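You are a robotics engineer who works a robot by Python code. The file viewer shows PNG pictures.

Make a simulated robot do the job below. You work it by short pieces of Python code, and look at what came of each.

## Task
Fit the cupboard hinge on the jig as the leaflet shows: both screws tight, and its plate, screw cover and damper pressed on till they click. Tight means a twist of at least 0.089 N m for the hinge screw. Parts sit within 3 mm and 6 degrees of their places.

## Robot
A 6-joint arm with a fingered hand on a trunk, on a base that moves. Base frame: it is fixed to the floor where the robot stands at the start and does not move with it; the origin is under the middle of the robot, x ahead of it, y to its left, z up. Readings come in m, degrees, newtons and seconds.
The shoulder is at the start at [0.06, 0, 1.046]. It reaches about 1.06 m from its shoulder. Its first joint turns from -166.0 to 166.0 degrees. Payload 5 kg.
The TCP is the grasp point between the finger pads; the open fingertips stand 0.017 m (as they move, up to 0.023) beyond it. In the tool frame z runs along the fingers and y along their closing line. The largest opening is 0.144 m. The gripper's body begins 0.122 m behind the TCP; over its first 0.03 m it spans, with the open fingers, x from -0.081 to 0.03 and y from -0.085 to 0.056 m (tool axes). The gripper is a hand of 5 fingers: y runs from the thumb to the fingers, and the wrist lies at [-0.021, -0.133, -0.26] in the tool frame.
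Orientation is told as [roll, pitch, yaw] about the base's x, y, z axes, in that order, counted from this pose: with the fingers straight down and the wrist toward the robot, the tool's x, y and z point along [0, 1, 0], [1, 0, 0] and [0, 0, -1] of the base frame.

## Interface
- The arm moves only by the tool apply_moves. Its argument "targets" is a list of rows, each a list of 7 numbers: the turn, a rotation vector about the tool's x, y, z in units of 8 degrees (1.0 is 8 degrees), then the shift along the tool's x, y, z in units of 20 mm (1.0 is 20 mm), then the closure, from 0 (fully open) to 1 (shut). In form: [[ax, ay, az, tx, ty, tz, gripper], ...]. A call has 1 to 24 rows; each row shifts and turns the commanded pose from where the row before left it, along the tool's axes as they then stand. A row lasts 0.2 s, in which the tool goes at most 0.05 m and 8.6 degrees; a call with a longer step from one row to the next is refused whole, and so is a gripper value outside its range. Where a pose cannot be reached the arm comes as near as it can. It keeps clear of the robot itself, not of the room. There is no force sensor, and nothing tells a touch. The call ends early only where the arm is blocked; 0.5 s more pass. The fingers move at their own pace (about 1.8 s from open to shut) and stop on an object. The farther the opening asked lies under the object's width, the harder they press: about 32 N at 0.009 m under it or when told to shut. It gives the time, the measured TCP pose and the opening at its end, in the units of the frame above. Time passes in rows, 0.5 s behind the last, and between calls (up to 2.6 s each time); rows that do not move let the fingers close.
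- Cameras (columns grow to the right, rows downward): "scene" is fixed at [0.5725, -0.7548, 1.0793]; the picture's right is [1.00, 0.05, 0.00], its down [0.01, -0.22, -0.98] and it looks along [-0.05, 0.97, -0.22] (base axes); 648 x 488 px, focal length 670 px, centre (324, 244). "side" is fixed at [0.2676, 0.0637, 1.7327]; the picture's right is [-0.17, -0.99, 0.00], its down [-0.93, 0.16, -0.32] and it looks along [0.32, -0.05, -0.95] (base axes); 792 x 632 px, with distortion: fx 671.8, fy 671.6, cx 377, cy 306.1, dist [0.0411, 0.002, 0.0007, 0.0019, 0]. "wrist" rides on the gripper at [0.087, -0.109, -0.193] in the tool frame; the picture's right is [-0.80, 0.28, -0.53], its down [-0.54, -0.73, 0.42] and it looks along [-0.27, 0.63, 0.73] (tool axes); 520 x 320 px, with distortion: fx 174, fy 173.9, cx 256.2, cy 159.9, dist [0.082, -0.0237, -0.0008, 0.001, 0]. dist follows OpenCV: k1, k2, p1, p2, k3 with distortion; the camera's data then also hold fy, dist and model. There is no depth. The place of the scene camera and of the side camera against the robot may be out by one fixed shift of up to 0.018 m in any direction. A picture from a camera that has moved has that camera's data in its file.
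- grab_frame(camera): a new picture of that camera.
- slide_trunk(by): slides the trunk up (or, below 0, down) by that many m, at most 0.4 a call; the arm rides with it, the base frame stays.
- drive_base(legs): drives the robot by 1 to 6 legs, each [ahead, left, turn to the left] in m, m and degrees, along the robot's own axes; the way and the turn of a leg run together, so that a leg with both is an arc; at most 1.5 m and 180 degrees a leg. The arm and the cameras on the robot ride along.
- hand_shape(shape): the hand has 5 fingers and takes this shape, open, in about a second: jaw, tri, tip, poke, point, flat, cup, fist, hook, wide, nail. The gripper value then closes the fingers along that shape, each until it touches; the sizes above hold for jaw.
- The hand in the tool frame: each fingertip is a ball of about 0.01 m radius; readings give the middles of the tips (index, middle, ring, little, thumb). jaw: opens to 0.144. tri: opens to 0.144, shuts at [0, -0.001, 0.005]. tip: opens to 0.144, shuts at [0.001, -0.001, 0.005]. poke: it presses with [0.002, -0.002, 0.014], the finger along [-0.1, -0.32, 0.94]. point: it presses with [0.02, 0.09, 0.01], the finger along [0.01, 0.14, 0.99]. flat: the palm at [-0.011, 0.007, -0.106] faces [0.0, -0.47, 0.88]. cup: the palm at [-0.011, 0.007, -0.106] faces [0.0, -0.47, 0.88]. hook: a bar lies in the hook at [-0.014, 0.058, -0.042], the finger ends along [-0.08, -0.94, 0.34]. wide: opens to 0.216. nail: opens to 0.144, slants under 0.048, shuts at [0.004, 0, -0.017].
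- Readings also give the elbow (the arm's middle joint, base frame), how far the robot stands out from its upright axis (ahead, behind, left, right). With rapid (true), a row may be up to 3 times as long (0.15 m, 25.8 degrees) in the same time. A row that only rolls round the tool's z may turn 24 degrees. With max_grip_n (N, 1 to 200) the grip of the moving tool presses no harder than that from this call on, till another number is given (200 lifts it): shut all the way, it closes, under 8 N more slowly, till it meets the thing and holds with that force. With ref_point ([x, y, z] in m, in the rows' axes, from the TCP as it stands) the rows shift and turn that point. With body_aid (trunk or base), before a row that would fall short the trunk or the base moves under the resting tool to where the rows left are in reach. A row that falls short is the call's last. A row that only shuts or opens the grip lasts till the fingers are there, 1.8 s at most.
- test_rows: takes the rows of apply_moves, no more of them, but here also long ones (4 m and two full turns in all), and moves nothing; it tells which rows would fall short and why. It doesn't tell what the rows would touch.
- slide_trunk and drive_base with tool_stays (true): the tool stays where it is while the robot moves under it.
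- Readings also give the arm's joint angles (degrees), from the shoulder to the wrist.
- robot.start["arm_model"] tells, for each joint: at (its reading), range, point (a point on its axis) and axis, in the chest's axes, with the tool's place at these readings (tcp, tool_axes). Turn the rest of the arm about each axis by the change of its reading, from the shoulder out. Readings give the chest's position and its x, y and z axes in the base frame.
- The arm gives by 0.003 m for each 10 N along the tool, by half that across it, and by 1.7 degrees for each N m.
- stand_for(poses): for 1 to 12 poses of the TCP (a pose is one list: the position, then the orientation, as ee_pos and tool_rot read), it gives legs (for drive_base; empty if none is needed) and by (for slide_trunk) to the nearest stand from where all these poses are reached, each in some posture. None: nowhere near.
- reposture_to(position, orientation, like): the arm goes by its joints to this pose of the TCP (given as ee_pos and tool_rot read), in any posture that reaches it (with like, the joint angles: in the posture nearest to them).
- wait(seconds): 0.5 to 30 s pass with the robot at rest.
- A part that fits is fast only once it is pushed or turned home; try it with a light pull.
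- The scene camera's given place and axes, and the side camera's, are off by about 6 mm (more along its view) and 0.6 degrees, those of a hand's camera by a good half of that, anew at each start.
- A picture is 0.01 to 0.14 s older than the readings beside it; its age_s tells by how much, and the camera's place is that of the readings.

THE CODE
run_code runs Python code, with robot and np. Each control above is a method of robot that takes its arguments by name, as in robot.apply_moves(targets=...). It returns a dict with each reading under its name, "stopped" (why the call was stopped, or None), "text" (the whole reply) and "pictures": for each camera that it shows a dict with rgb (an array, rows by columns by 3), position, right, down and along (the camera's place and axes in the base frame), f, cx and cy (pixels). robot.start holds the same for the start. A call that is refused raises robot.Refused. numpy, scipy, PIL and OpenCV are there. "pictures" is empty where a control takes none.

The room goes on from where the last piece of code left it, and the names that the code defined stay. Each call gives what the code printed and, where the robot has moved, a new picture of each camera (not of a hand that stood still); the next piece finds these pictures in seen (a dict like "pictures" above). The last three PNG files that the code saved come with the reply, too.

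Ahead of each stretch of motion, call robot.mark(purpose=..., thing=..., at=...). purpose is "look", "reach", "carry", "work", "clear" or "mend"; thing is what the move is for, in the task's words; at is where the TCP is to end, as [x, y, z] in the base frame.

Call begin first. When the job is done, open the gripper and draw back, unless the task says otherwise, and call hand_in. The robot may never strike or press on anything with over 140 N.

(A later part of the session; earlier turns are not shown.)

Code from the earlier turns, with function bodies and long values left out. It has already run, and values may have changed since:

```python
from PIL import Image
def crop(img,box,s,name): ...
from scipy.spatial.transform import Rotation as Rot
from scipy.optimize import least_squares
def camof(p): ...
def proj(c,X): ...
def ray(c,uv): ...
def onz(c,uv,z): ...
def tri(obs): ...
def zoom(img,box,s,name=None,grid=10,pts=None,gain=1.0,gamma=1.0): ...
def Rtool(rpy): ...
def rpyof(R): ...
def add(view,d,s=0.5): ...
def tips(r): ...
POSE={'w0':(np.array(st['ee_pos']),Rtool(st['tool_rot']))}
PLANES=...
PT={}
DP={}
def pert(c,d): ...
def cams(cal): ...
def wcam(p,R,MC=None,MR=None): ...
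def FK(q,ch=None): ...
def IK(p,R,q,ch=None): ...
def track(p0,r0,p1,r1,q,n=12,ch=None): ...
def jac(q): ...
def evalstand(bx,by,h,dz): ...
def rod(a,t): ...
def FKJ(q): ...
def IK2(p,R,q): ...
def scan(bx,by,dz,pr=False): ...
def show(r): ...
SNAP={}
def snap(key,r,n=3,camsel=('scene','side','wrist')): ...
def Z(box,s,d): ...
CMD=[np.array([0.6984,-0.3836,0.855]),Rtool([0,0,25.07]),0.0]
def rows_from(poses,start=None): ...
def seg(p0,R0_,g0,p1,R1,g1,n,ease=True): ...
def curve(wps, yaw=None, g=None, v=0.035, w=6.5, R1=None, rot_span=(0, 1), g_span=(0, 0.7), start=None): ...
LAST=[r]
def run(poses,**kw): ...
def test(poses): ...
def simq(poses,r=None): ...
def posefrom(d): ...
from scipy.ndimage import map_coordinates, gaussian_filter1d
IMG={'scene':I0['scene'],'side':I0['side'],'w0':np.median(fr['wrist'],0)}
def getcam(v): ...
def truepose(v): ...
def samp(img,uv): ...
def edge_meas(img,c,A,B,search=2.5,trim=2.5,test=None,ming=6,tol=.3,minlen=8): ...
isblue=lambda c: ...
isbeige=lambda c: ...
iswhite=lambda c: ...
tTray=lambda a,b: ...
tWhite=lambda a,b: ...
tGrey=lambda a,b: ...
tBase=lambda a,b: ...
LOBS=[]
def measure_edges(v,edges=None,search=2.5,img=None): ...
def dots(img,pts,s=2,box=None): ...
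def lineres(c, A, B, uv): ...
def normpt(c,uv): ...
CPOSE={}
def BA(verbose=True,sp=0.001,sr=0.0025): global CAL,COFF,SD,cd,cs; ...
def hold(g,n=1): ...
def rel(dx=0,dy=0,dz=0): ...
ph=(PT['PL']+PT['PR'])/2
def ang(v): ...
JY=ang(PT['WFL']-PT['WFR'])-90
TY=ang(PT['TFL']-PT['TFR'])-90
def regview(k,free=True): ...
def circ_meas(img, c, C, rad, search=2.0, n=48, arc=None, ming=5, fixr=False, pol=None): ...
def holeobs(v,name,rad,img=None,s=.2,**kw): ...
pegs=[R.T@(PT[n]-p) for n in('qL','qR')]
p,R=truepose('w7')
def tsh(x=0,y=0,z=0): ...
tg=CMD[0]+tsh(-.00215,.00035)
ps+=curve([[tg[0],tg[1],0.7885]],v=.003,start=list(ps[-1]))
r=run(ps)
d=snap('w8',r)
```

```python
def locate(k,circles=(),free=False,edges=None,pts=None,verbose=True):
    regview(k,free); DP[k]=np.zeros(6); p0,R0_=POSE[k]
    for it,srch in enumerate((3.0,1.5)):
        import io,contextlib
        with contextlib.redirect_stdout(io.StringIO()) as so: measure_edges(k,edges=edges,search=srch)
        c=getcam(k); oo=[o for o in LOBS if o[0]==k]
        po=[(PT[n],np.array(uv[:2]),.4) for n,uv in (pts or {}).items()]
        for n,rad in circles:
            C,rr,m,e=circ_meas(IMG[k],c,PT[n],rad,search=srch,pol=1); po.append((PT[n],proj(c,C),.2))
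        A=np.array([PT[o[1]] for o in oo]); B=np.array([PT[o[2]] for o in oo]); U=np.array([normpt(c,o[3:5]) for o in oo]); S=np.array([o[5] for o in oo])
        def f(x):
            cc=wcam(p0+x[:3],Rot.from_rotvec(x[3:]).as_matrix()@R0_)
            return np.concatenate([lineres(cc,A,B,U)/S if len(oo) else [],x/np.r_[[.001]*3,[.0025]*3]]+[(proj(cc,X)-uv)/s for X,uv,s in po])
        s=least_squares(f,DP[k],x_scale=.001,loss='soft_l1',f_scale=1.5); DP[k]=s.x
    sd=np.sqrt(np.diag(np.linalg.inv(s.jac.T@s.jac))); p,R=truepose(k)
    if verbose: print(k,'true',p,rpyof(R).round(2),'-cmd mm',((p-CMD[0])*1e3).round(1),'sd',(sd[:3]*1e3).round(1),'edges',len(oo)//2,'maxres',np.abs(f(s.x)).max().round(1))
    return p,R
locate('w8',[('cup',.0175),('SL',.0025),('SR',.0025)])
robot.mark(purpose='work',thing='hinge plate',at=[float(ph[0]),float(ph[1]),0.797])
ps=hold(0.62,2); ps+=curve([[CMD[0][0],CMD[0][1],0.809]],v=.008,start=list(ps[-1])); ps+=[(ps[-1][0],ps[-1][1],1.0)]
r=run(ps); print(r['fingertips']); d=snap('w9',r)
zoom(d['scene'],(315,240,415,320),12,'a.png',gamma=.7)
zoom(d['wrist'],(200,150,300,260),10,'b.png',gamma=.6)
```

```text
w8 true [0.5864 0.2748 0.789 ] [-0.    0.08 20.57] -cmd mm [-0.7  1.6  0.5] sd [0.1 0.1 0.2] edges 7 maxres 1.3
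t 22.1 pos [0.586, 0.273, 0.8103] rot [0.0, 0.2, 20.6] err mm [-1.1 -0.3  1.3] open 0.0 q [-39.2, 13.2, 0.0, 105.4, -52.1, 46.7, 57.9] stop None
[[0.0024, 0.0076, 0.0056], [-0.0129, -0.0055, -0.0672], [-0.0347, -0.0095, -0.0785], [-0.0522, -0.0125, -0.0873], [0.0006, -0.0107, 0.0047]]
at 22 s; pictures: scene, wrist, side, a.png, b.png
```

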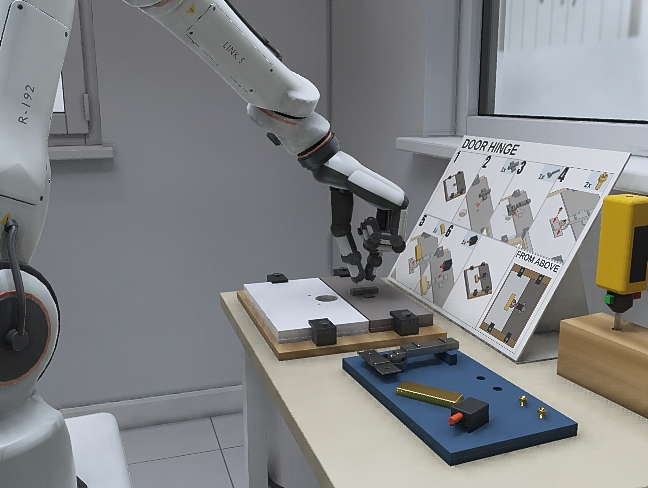

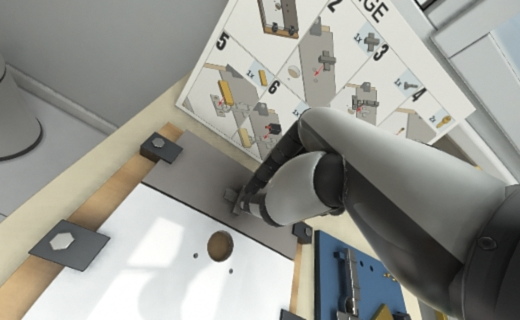

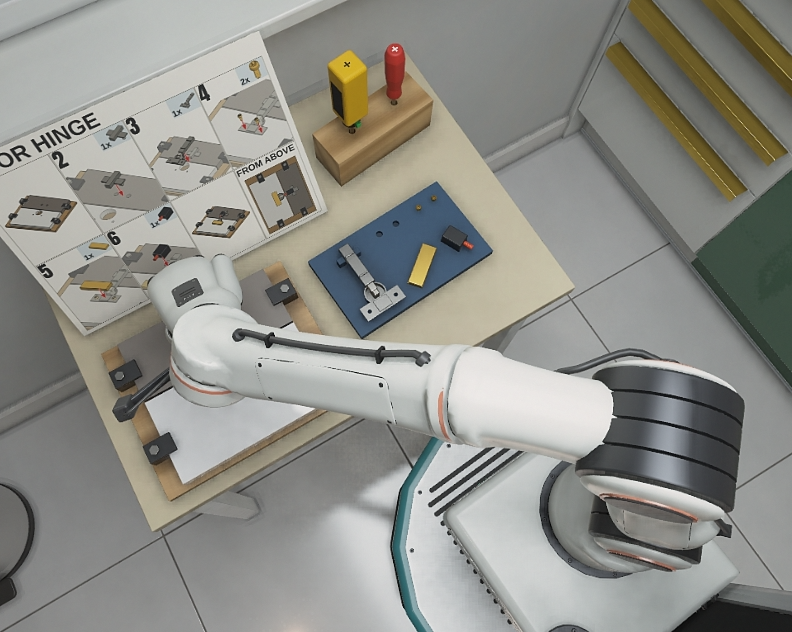

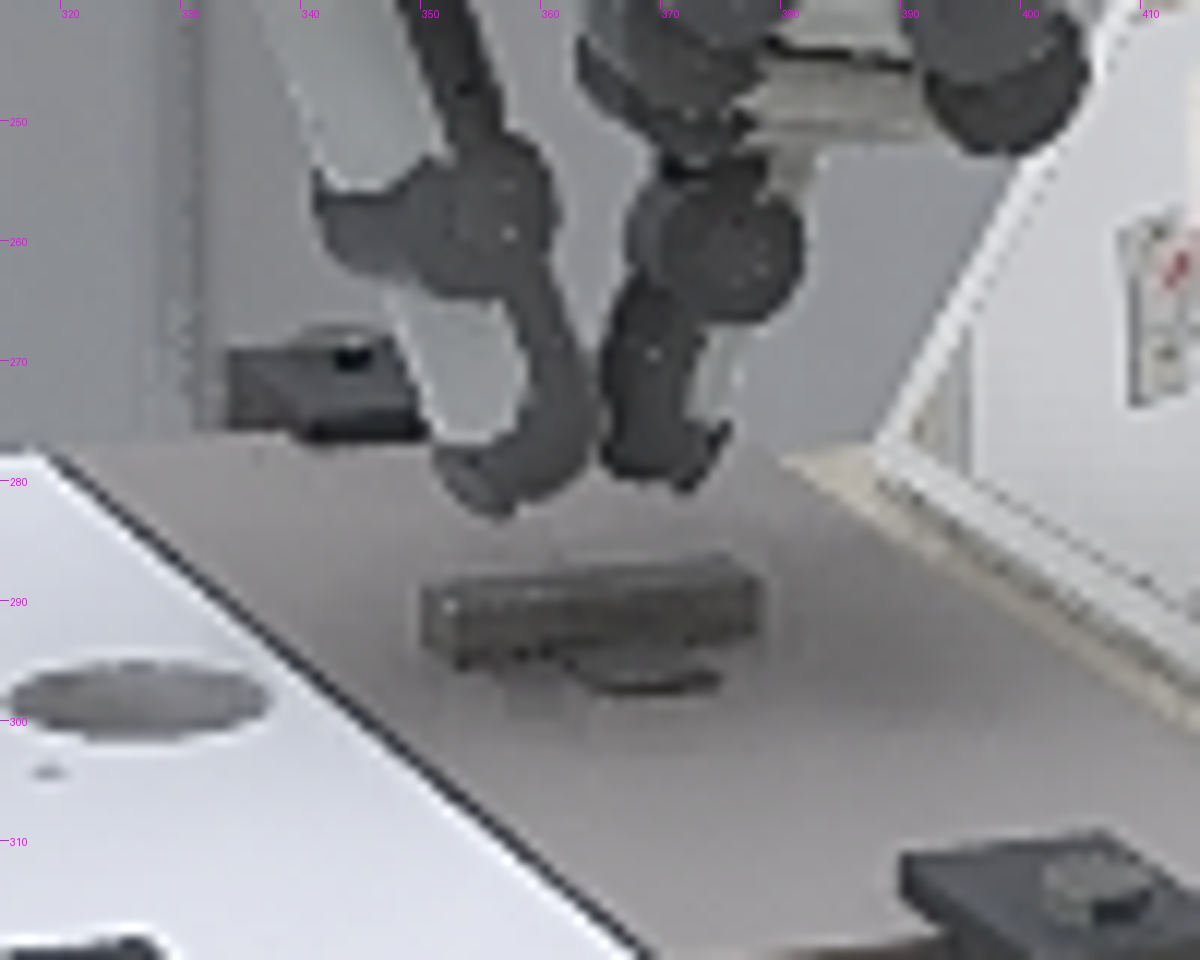

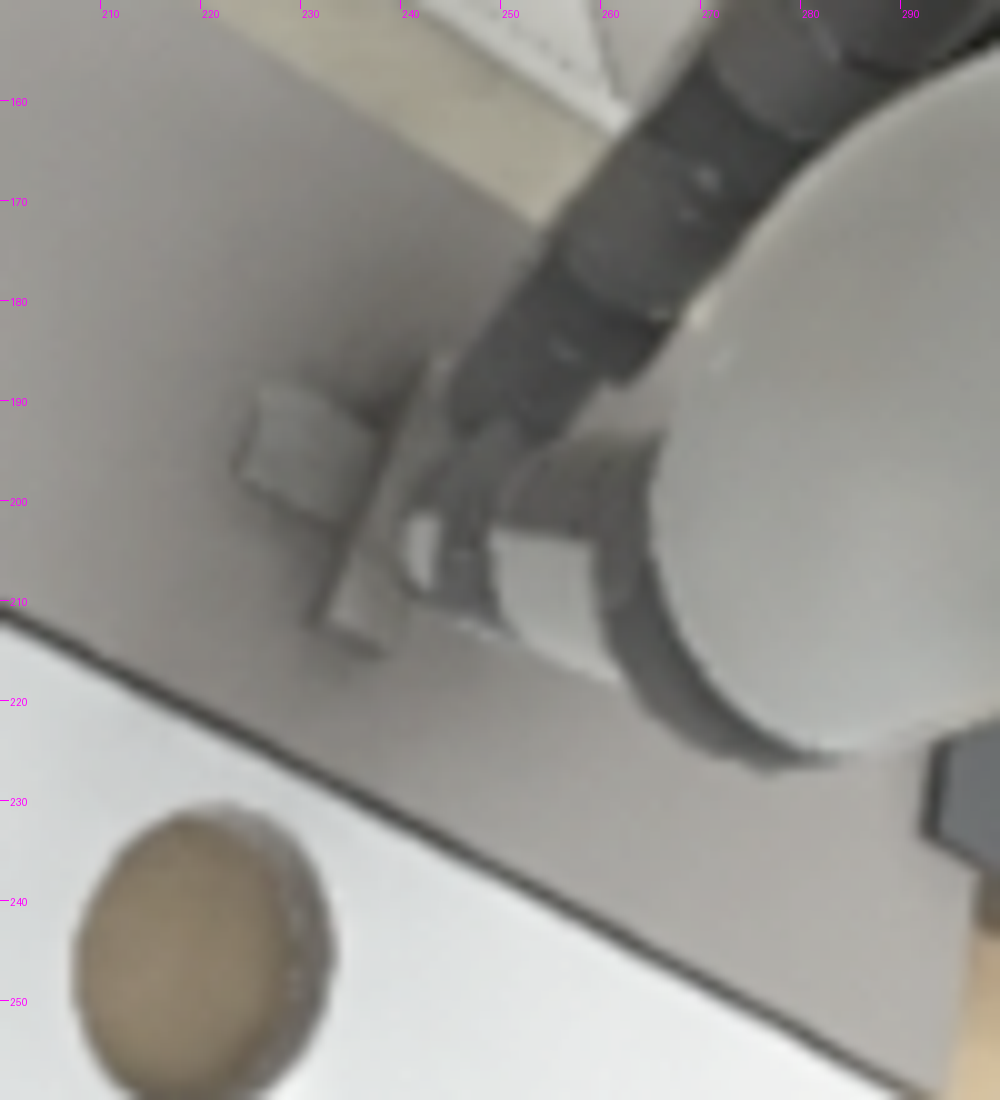

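```python
aJ=np.array([np.cos(np.radians(JY)),np.sin(np.radians(JY)),0]); bJ=np.array([-aJ[1],aJ[0],0]); ZB=PT['cup'][2]; ph=(PT['PL']+PT['PR'])/2
def barpts(h): return np.array([ph+aJ*a+bJ*b+[0,0,h] for a in(-.0218,.0218) for b in(-.0055,.0055)])
for h in(.009,.012): print(h,proj(cs,barpts(h)).round(1).tolist())
r=run(curve([[CMD[0][0],CMD[0][1]+.0,0.786]],v=.004)+[(np.array([CMD[0][0],CMD[0][1],0.786]),CMD[1],1.0)]); print(r['fingertips']); d=snap('w10',r)
locate('w10',[('cup',.0175),('SL',.0025),('SR',.0025)])
zoom(d['scene'],(315,240,415,320),12,'a.png',gamma=.7,pts=proj(cs,barpts(.009)))
```

```text
0.009 [[352.8, 291.3], [350.3, 289.5], [378.7, 288.8], [376.0, 287.0]]
0.012 [[352.8, 289.5], [350.4, 287.6], [378.7, 287.0], [376.1, 285.1]]
t 23.7 pos [0.584, 0.2759, 0.7948] rot [0.5, 0.3, 20.8] err mm [-3.1  2.6  8.8] open 0.0 q [-39.3, 14.2, 0.0, 106.1, -52.6, 44.7, 60.1] stop None
[[0.0123, 0.0008, 0.0055], [-0.0119, -0.0037, -0.0823], [-0.0355, -0.0062, -0.094], [-0.0519, -0.0083, -0.1001], [-0.0021, -0.0065, 0.0031]]
w10 true [0.5844 0.2762 0.7963] [ 0.48  0.18 20.77] -cmd mm [-2.7  2.9 10.3] sd [0.1 0.1 0.2] edges 7 maxres 1.5
at 24 s; pictures: scene, wrist, side, a.png
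```

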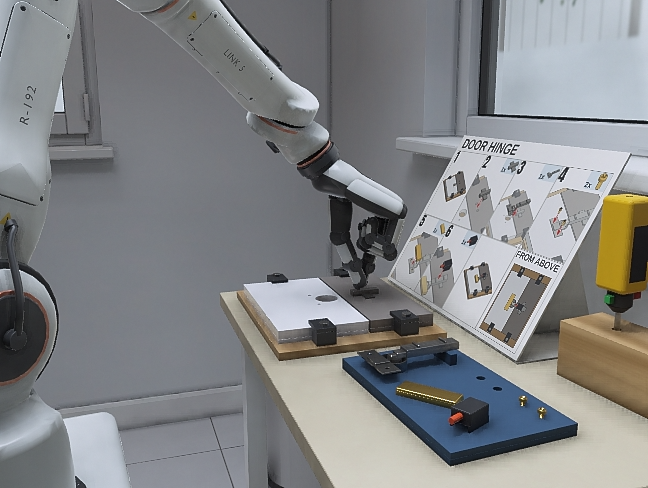

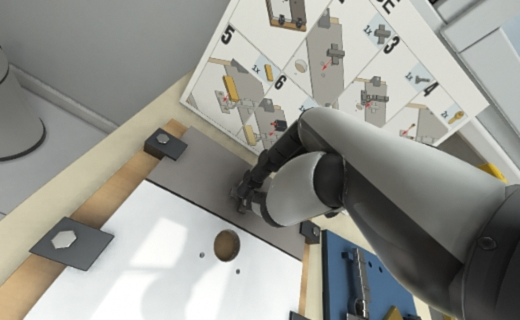

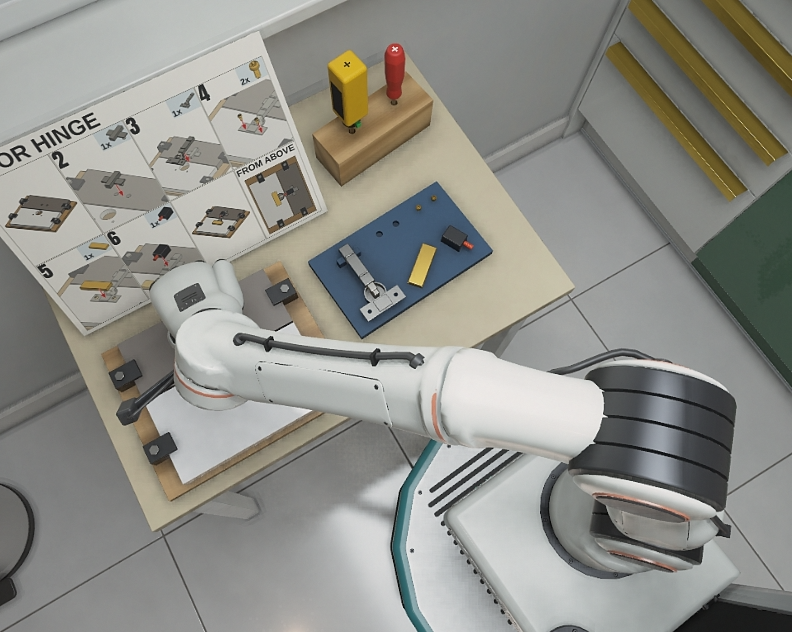

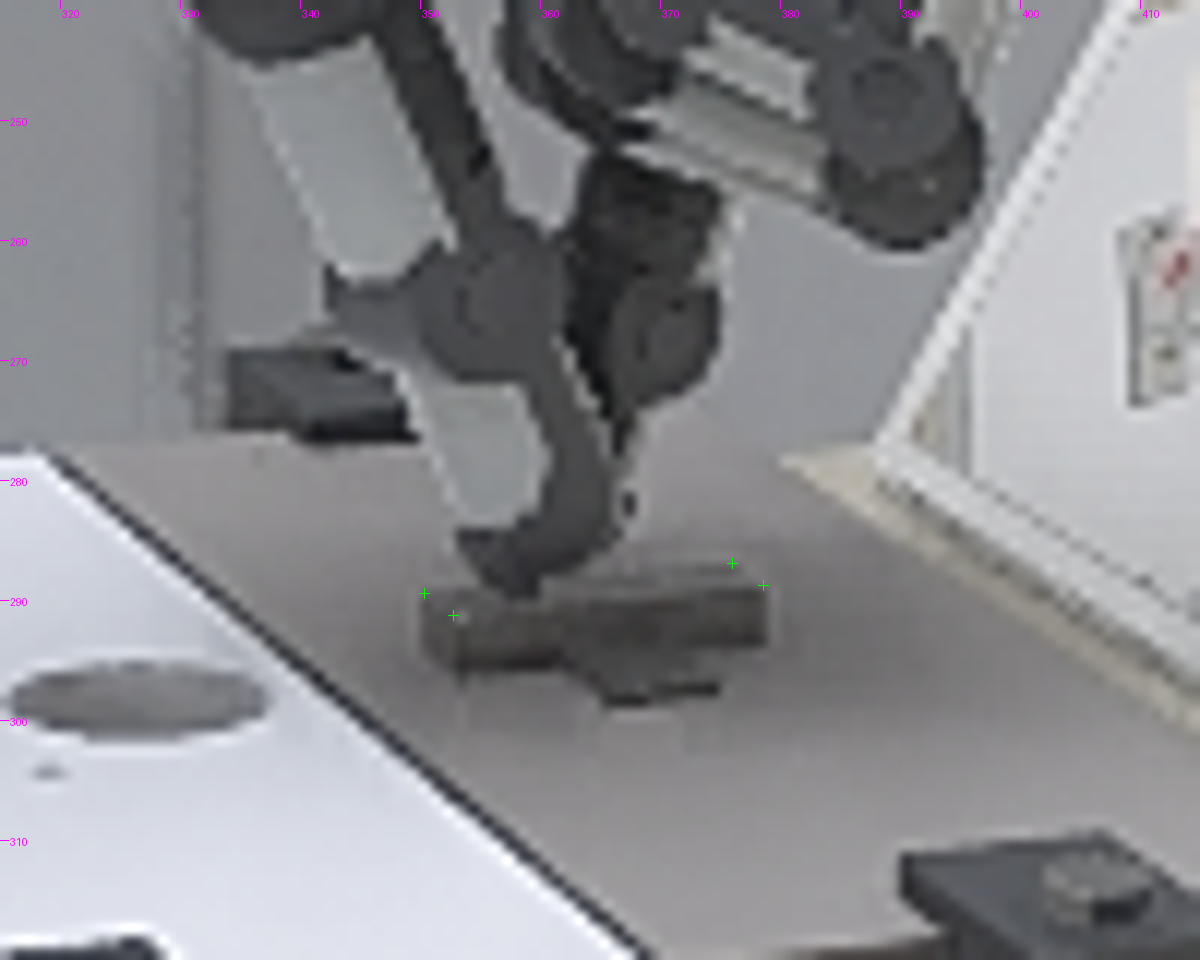

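```python
ps=curve([[CMD[0][0],CMD[0][1],0.803]],v=.006,g=.95); ps+=[(ps[-1][0],ps[-1][1],0.58)]
r=run(ps); print(r['fingertips']); d=snap('w11',r)
im=Image.new('RGB',(1200,1260))
for i,k in enumerate(('w9','w10','w11')): im.paste(zoom(SNAP[k]['scene'],(335,281,395,302),20,gamma=.8,pts=proj(cs,np.r_[barpts(.009),barpts(0)])),(0,i*420))
im.save('a.png')
```

```text
t 25.6 pos [0.5858, 0.2747, 0.8029] rot [0.0, 0.1, 20.6] err mm [-1.3  1.4 -0.1] open 0.0583 q [-39.3, 13.7, 0.0, 105.7, -52.5, 46.1, 58.9] stop None
[[0.0005, 0.0393, 0.0059], [-0.0126, -0.0052, -0.0672], [-0.0351, -0.01, -0.0785], [-0.0517, -0.0129, -0.0863], [0.0002, -0.0408, 0.004]]
at 26 s; pictures: scene, wrist, side, a.png
```

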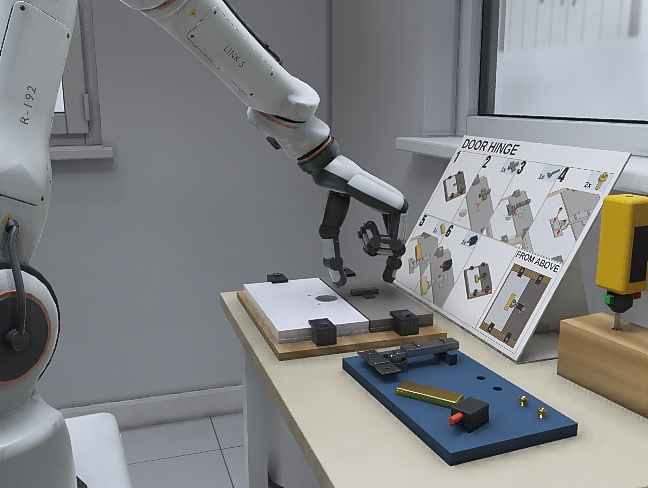

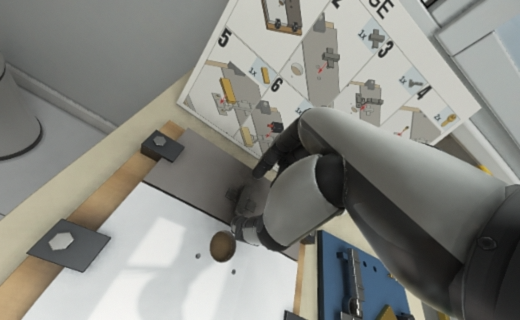

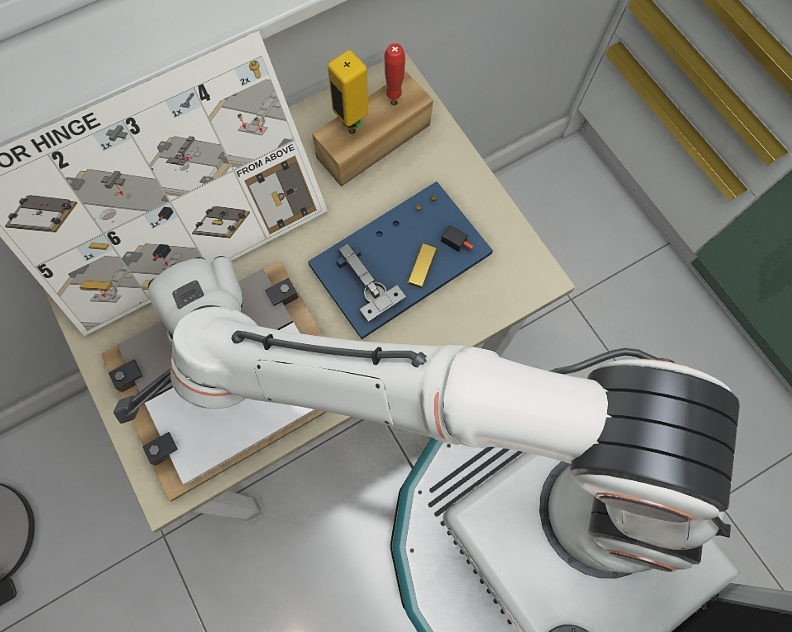

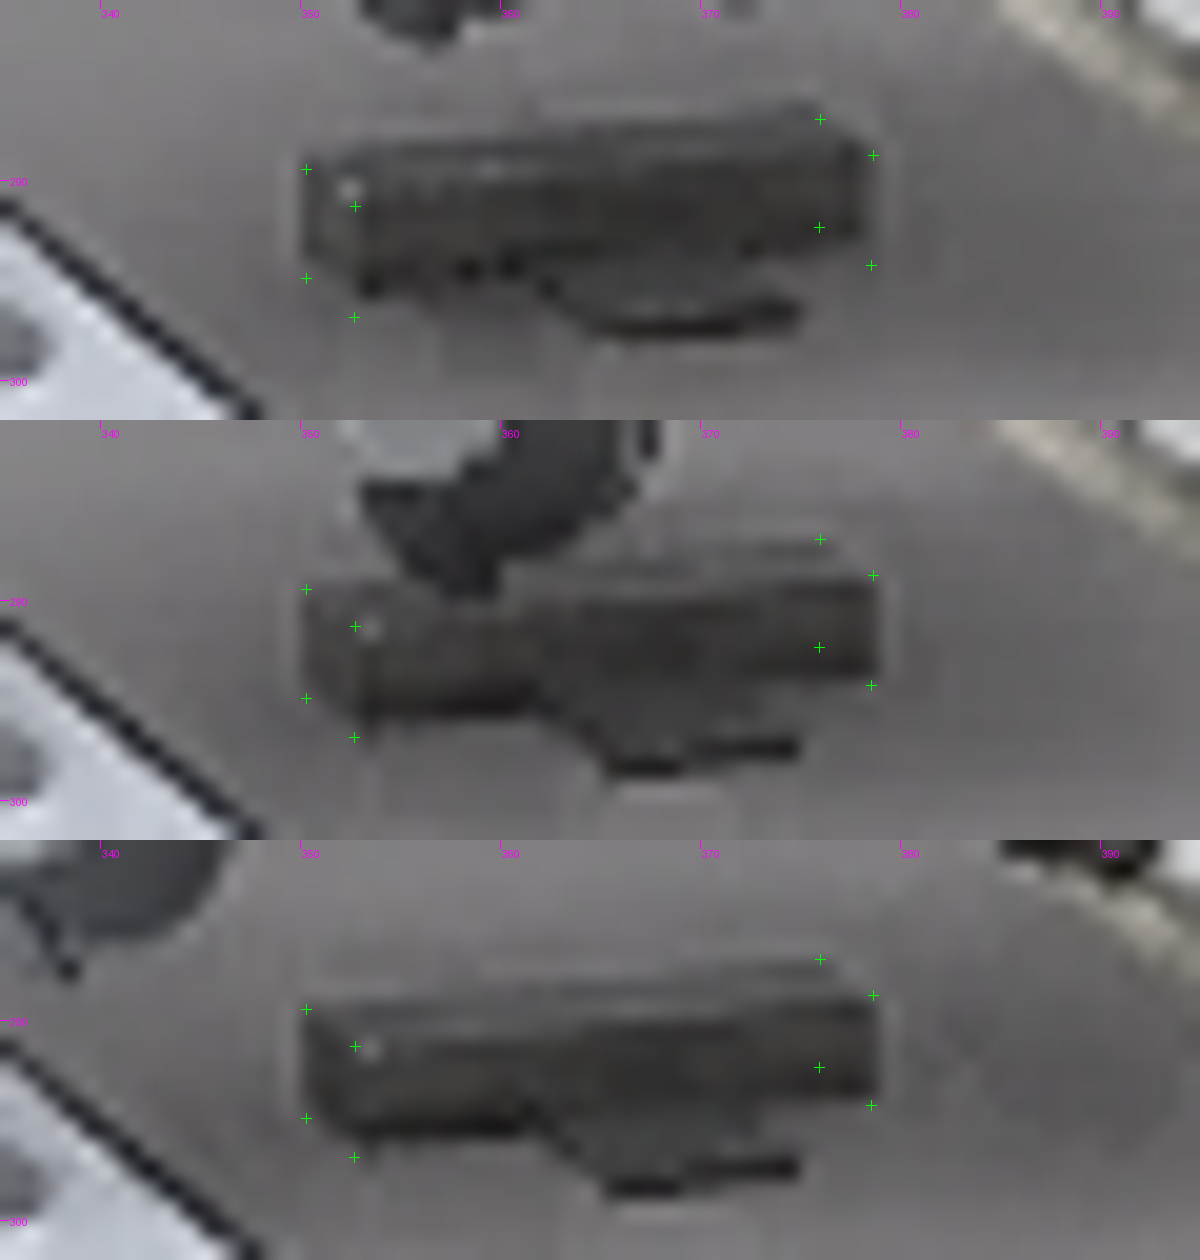

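```python
ps=curve([[CMD[0][0],CMD[0][1]-.0005,0.788]],v=.006); ps+=[(ps[-1][0],ps[-1][1],1.0)]
ps+=curve([ps[-1][0]+[0,0,.004]],v=.002,start=list(ps[-1]))
r=run(ps,max_grip_n=12); print(r['fingertips']); d=snap('w12',r)
locate('w12',[('cup',.0175),('SL',.0025),('SR',.0025)])
im=Image.new('RGB',(1200,1000))
for i,k in enumerate(('w11','w12')): im.paste(zoom(SNAP[k]['scene'],(335,277,395,302),20,gamma=.8,pts=proj(cs,np.r_[barpts(.009),barpts(0)])),(0,i*500))
im.save('a.png')
```

```text
t 28.9 pos [0.5865, 0.2726, 0.7936] rot [0.1, 0.0, 20.6] err mm [-0.6 -0.2  1.6] open 0.0324 q [-39.2, 14.1, 0.0, 106.5, -53.4, 44.7, 60.8] stop None
[[0.0004, 0.024, 0.0059], [-0.0116, -0.0054, -0.0744], [-0.0349, -0.0092, -0.085], [-0.0519, -0.011, -0.0936], [-0.0001, -0.0254, 0.0032]]
w12 true [0.5866 0.2738 0.7938] [ 0.07 -0.07 20.61] -cmd mm [-0.4  1.   1.8] sd [0.1 0.1 0.2] edges 7 maxres 1.2
at 29 s; pictures: scene, wrist, side, a.png
```

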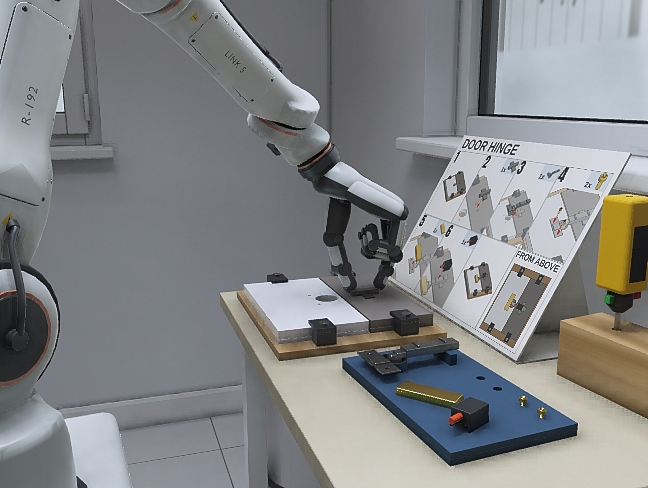

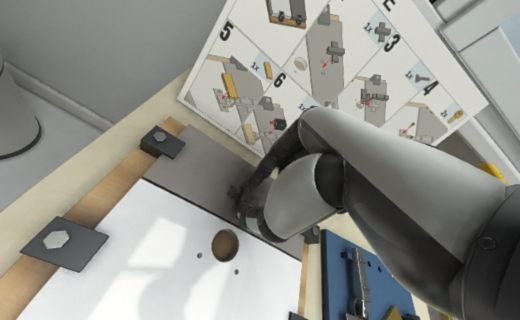

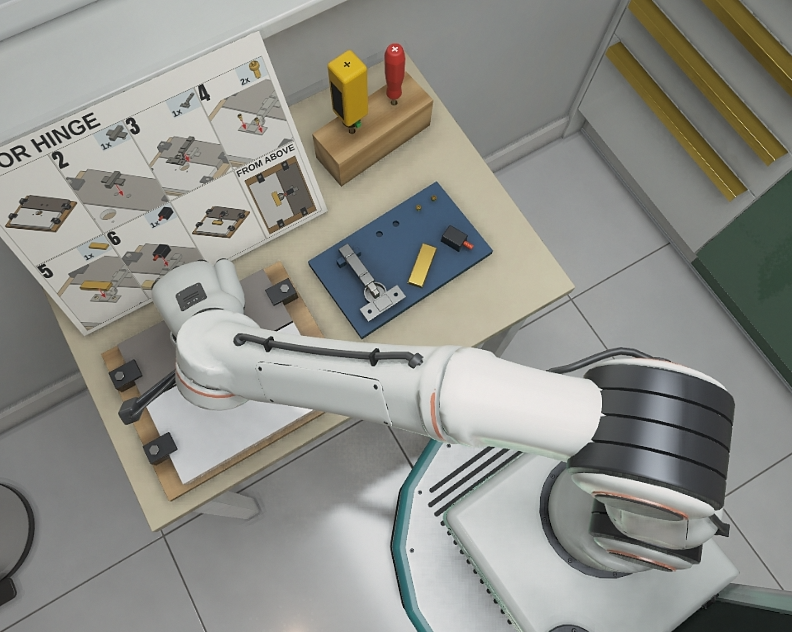

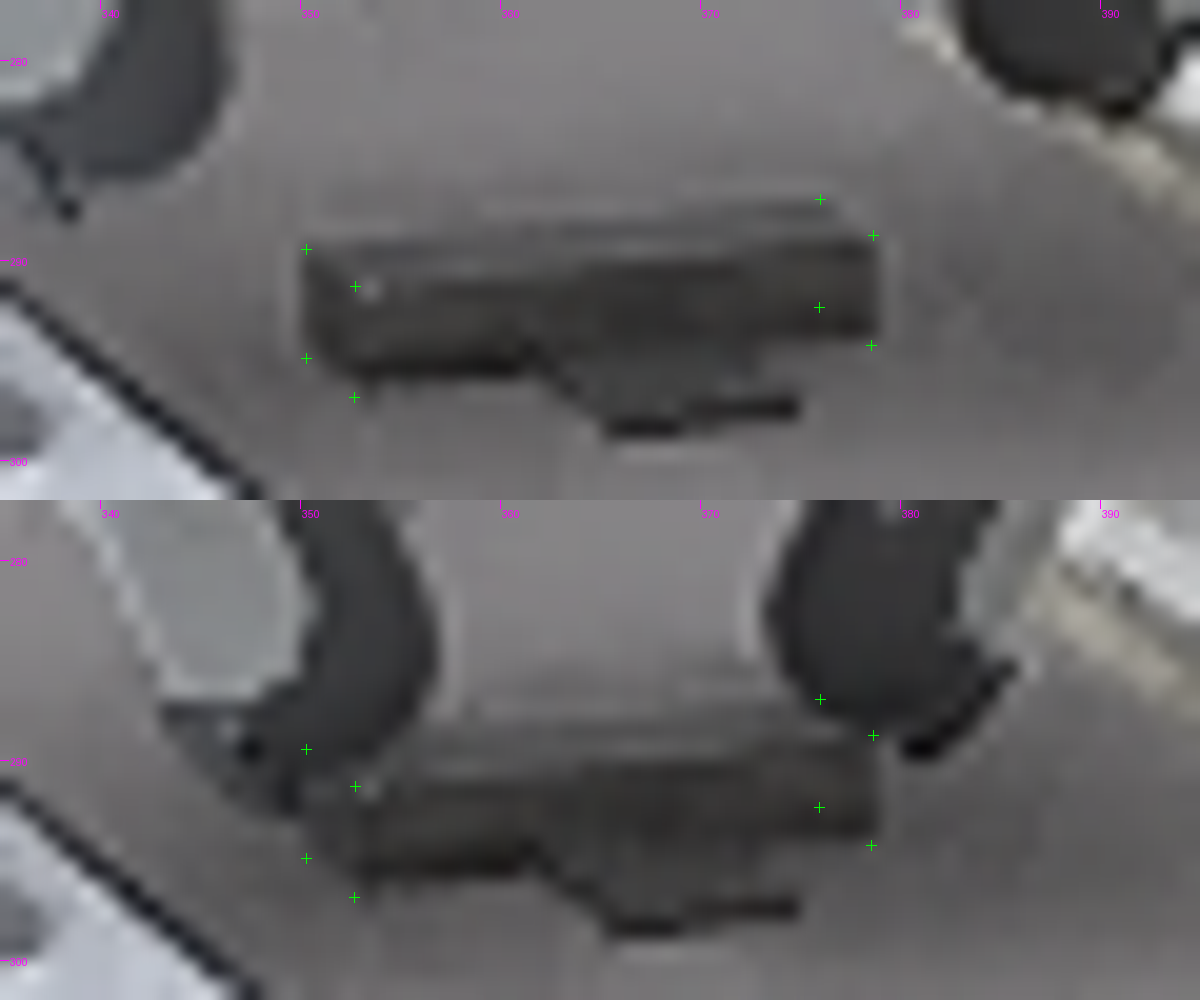

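```python
robot.mark(purpose='clear',thing='hinge plate',at=[0.59,0.25,0.835])
r=run(curve([[CMD[0][0],CMD[0][1],0.815],[0.59,0.25,0.835]],g=0.55,v=.015,g_span=(0,.3)))
hc=(PT['hHL']+PT['hHR'])/2; af=(PT['aFL']+PT['aFR'])/2; an=(PT['aNL']+PT['aNR'])/2
HY=ang(af-hc); aH=np.array([np.cos(np.radians(HY)),np.sin(np.radians(HY)),0]); print(HY,ang(PT['hHL']-PT['hHR'])-90,ang(af-an),hc,an,af)
sc=(PT['SL']+PT['SR'])/2; print('cup from screws',(PT['cup']-sc)@aJ,(PT['cup']-sc)@bJ,'plate',(ph-sc)@aJ,(ph-sc)@bJ,'arm',(an-hc)@aH,(af-hc)@aH)
gp=hc+aH*0.052; gp[2]=an[2]
robot.mark(purpose='reach',thing='hinge',at=[float(gp[0]),float(gp[1]),0.781])
r=robot.hand_shape(shape='tri'); print(r['fingertips']); LAST[0]=r; CMD[2]=0.0
ps=curve([[0.62,0.12,0.85],[gp[0],gp[1],0.81]],yaw=HY+90,g=0.68,w=7)
test(ps); simq(ps)
```

```text
t 30.2 pos [0.5893, 0.2505, 0.8351] rot [0.1, 0.1, 20.6] err mm [-0.7  0.5  0.1] open 0.0635 q [-37.8, 8.8, 0.0, 107.2, -50.1, 48.1, 53.4] stop None
24.96678965253133 25.04859320105362 25.186534209271393 [0.6001 0.0114 0.7673] [0.6315 0.0257 0.7783] [0.6979 0.0569 0.7783]
cup from screws 0.020079340416567806 -3.130102524225568e-05 plate 0.08326296398711773 5.7548250765094255e-05 arm 0.03452653257318198 0.10785263775602784
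[[0.0101, 0.0793, 0.0052], [-0.0127, 0.0759, 0.0058], [-0.0364, -0.0101, -0.0784], [-0.052, -0.0119, -0.0879], [-0.0002, -0.0822, 0.0029]]
every row is in reach
fingertips at the last pose, as now bent (base frame): [[0.601, 0.102, 0.805], [0.624, 0.114, 0.804], [0.684, 0.04, 0.889], [0.699, 0.045, 0.898], [0.682, -0.041, 0.807]]
end q [   6.   13.    0.  106.   15.   84. -137.] minsv 0.06 max dq 24.9 e 0.0
at 32 s; pictures: scene, wrist, side
```

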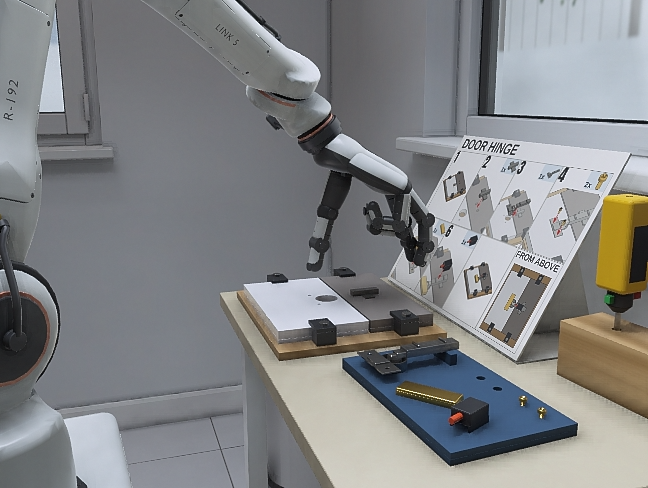

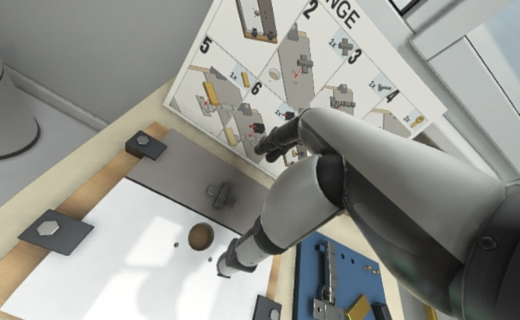

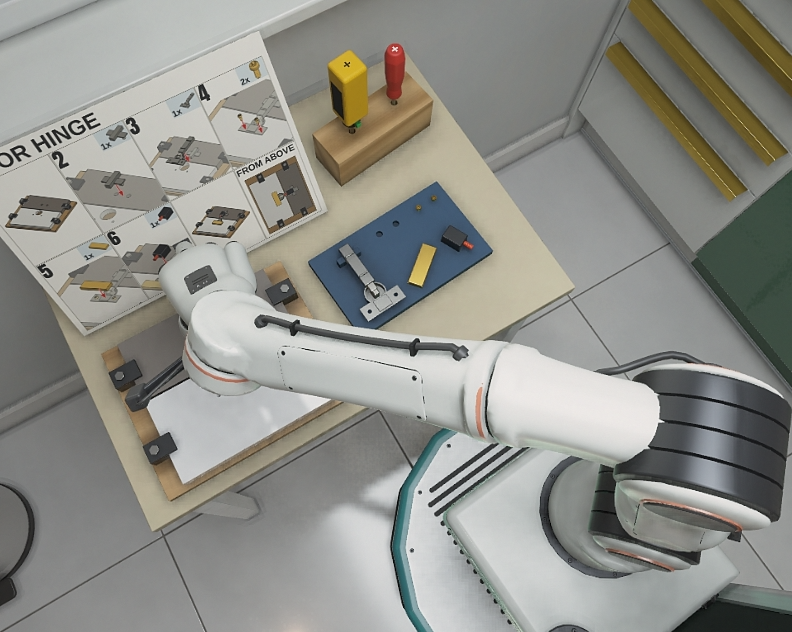

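```python
ps=curve([[0.62,0.12,0.855],[gp[0],gp[1],0.808]],yaw=HY+90,g=0.68,w=5.5)
r=run(ps,max_grip_n=22); print(r['fingertips']); d=snap('w13',r)
p,R=locate('w13',free=True); print('grasp pt in tool',R.T@(gp-p))
zoom(d['scene'],(350,270,480,385),9,'a.png',gamma=.7,pts=proj(cs,p+np.array(r['fingertips'])@R.T))
zoom(d['side'],(300,200,440,345),8,'b.png',gamma=.8,pts=proj(cd,p+np.array(r['fingertips'])@R.T))
```

```text
t 37.9 pos [0.6455, 0.0328, 0.8078] rot [0.0, 0.1, 114.9] err mm [-1.8 -0.6 -0.2] open 0.0455 q [5.8, 12.9, 0.0, 106.0, 15.4, 83.5, -136.5] stop None
[[0.0122, 0.0335, 0.0059], [-0.0126, 0.0331, 0.0051], [-0.0359, -0.0101, -0.0784], [-0.052, -0.0119, -0.0879], [0.0004, -0.0342, 0.0034]]
w13 true [0.6458 0.0329 0.8085] [  0.01   0.15 114.86] -cmd mm [-1.4 -0.4  0.5] sd [0.3 0.5 0.5] edges 6 maxres 0.9
grasp pt in tool [-0.0015 -0.0001  0.0302]
at 38 s; pictures: scene, wrist, side, a.png, b.png
```

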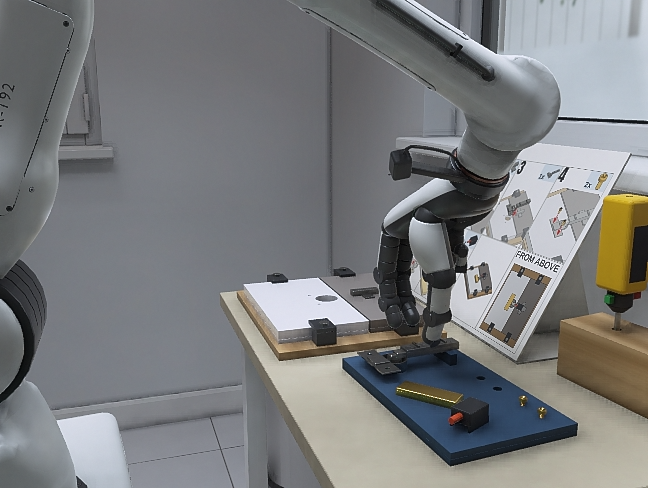

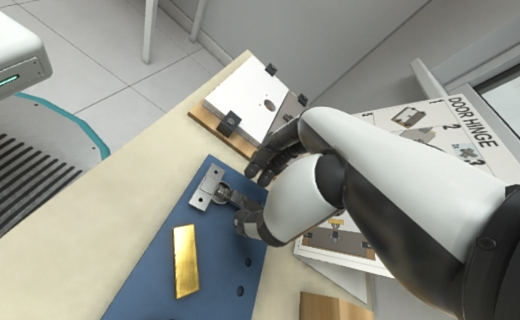

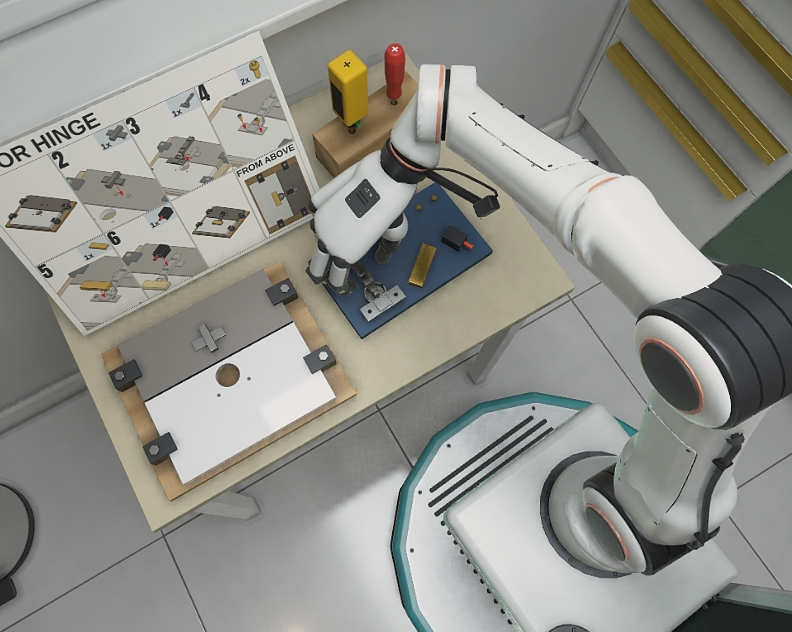

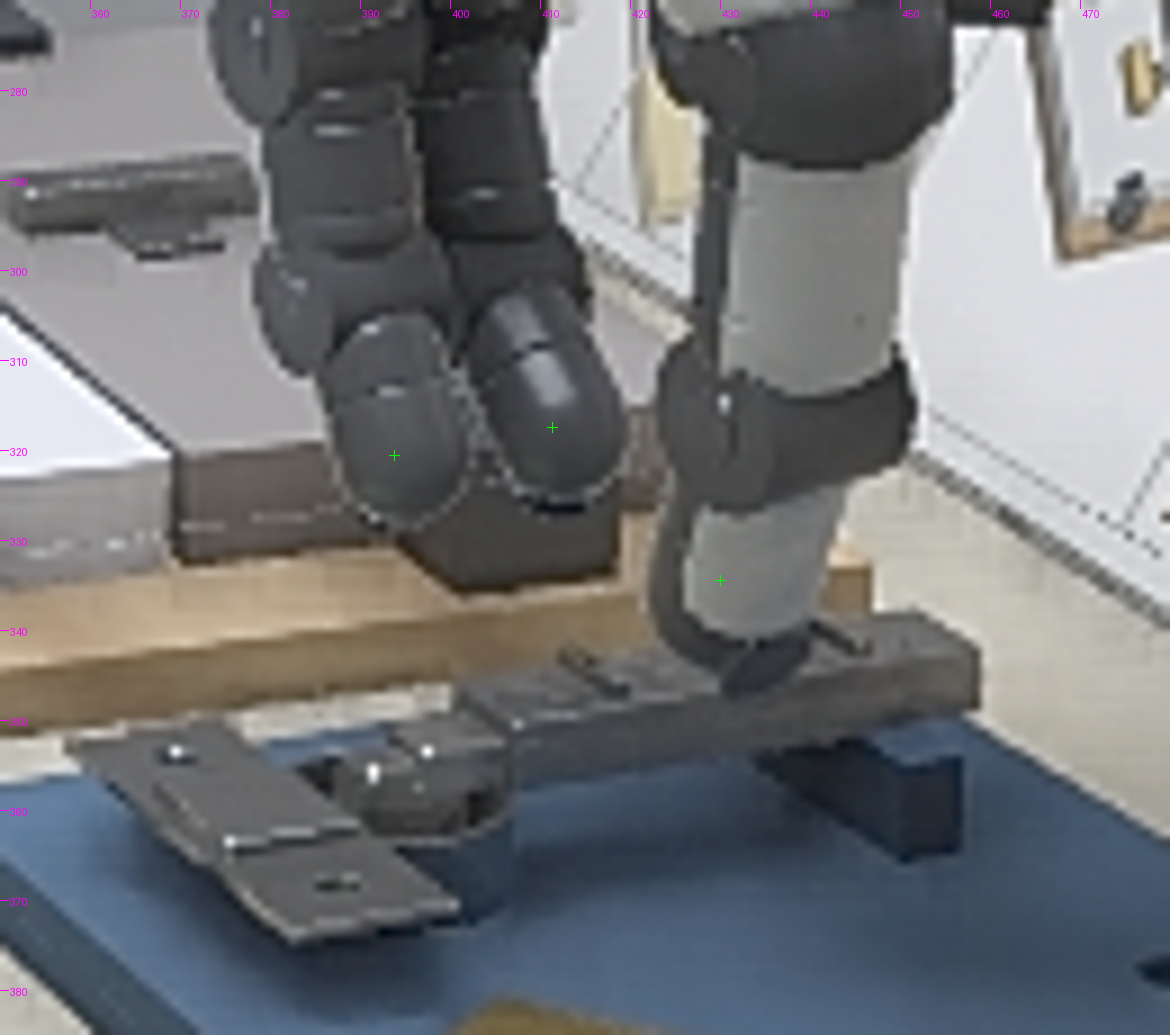

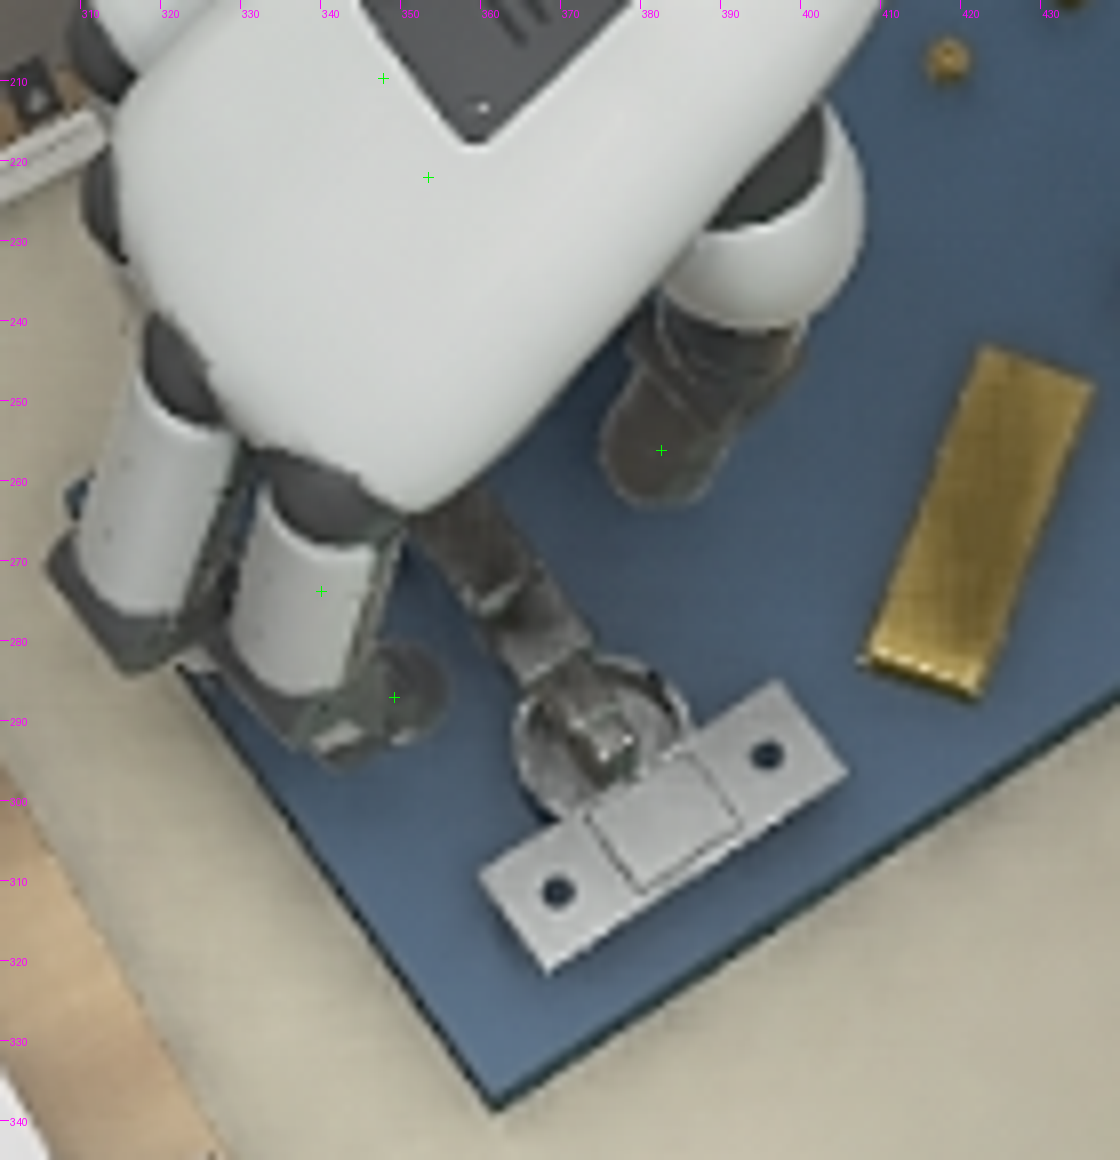

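```python
tg=CMD[0]+tsh(-.0015,0)
ps=curve([[tg[0],tg[1],0.780]],v=.008,g=.74); ps+=[(ps[-1][0],ps[-1][1],1.0)]
r=run(ps,max_grip_n=22); print(r['fingertips']); d=snap('w14',r)
p,R=locate('w14'); print('grasp pt in tool',R.T@(gp-p))
hp=np.array([PT[n] for n in('hFL','hNL','hNR','hFR','hHL','hHR','aFL','aFR','aNL','aNR')])
zoom(d['scene'],(350,290,480,385),9,'a.png',gamma=.7,pts=proj(cs,hp))
zoom(d['wrist'],(180,140,290,240),10,'b.png',gamma=.8,pts=proj(getcam('w14'),hp))
zoom(d['side'],(320,230,420,335),10,'c.png',gamma=.8,pts=proj(cd,hp))
```

```text
t 40.2 pos [0.6476, 0.033, 0.7813] rot [0.0, 0.1, 114.8] err mm [-1.  -1.   1.3] open 0.0116 q [5.7, 15.0, 0.0, 107.4, 17.5, 80.0, -137.4] stop None
[[0.0123, 0.0142, 0.0064], [-0.0125, 0.0156, 0.0065], [-0.0358, -0.0102, -0.0797], [-0.0523, -0.0114, -0.0896], [0.0001, -0.0189, 0.005]]
w14 true [0.6476 0.0333 0.781 ] [  0.03   0.13 114.72] -cmd mm [-1.  -0.7  1. ] sd [0.3 0.5 0.5] edges 6 maxres 0.6
grasp pt in tool [0.0003 0.0003 0.0027]
at 40 s; pictures: scene, wrist, side, a.png, b.png, c.png
```

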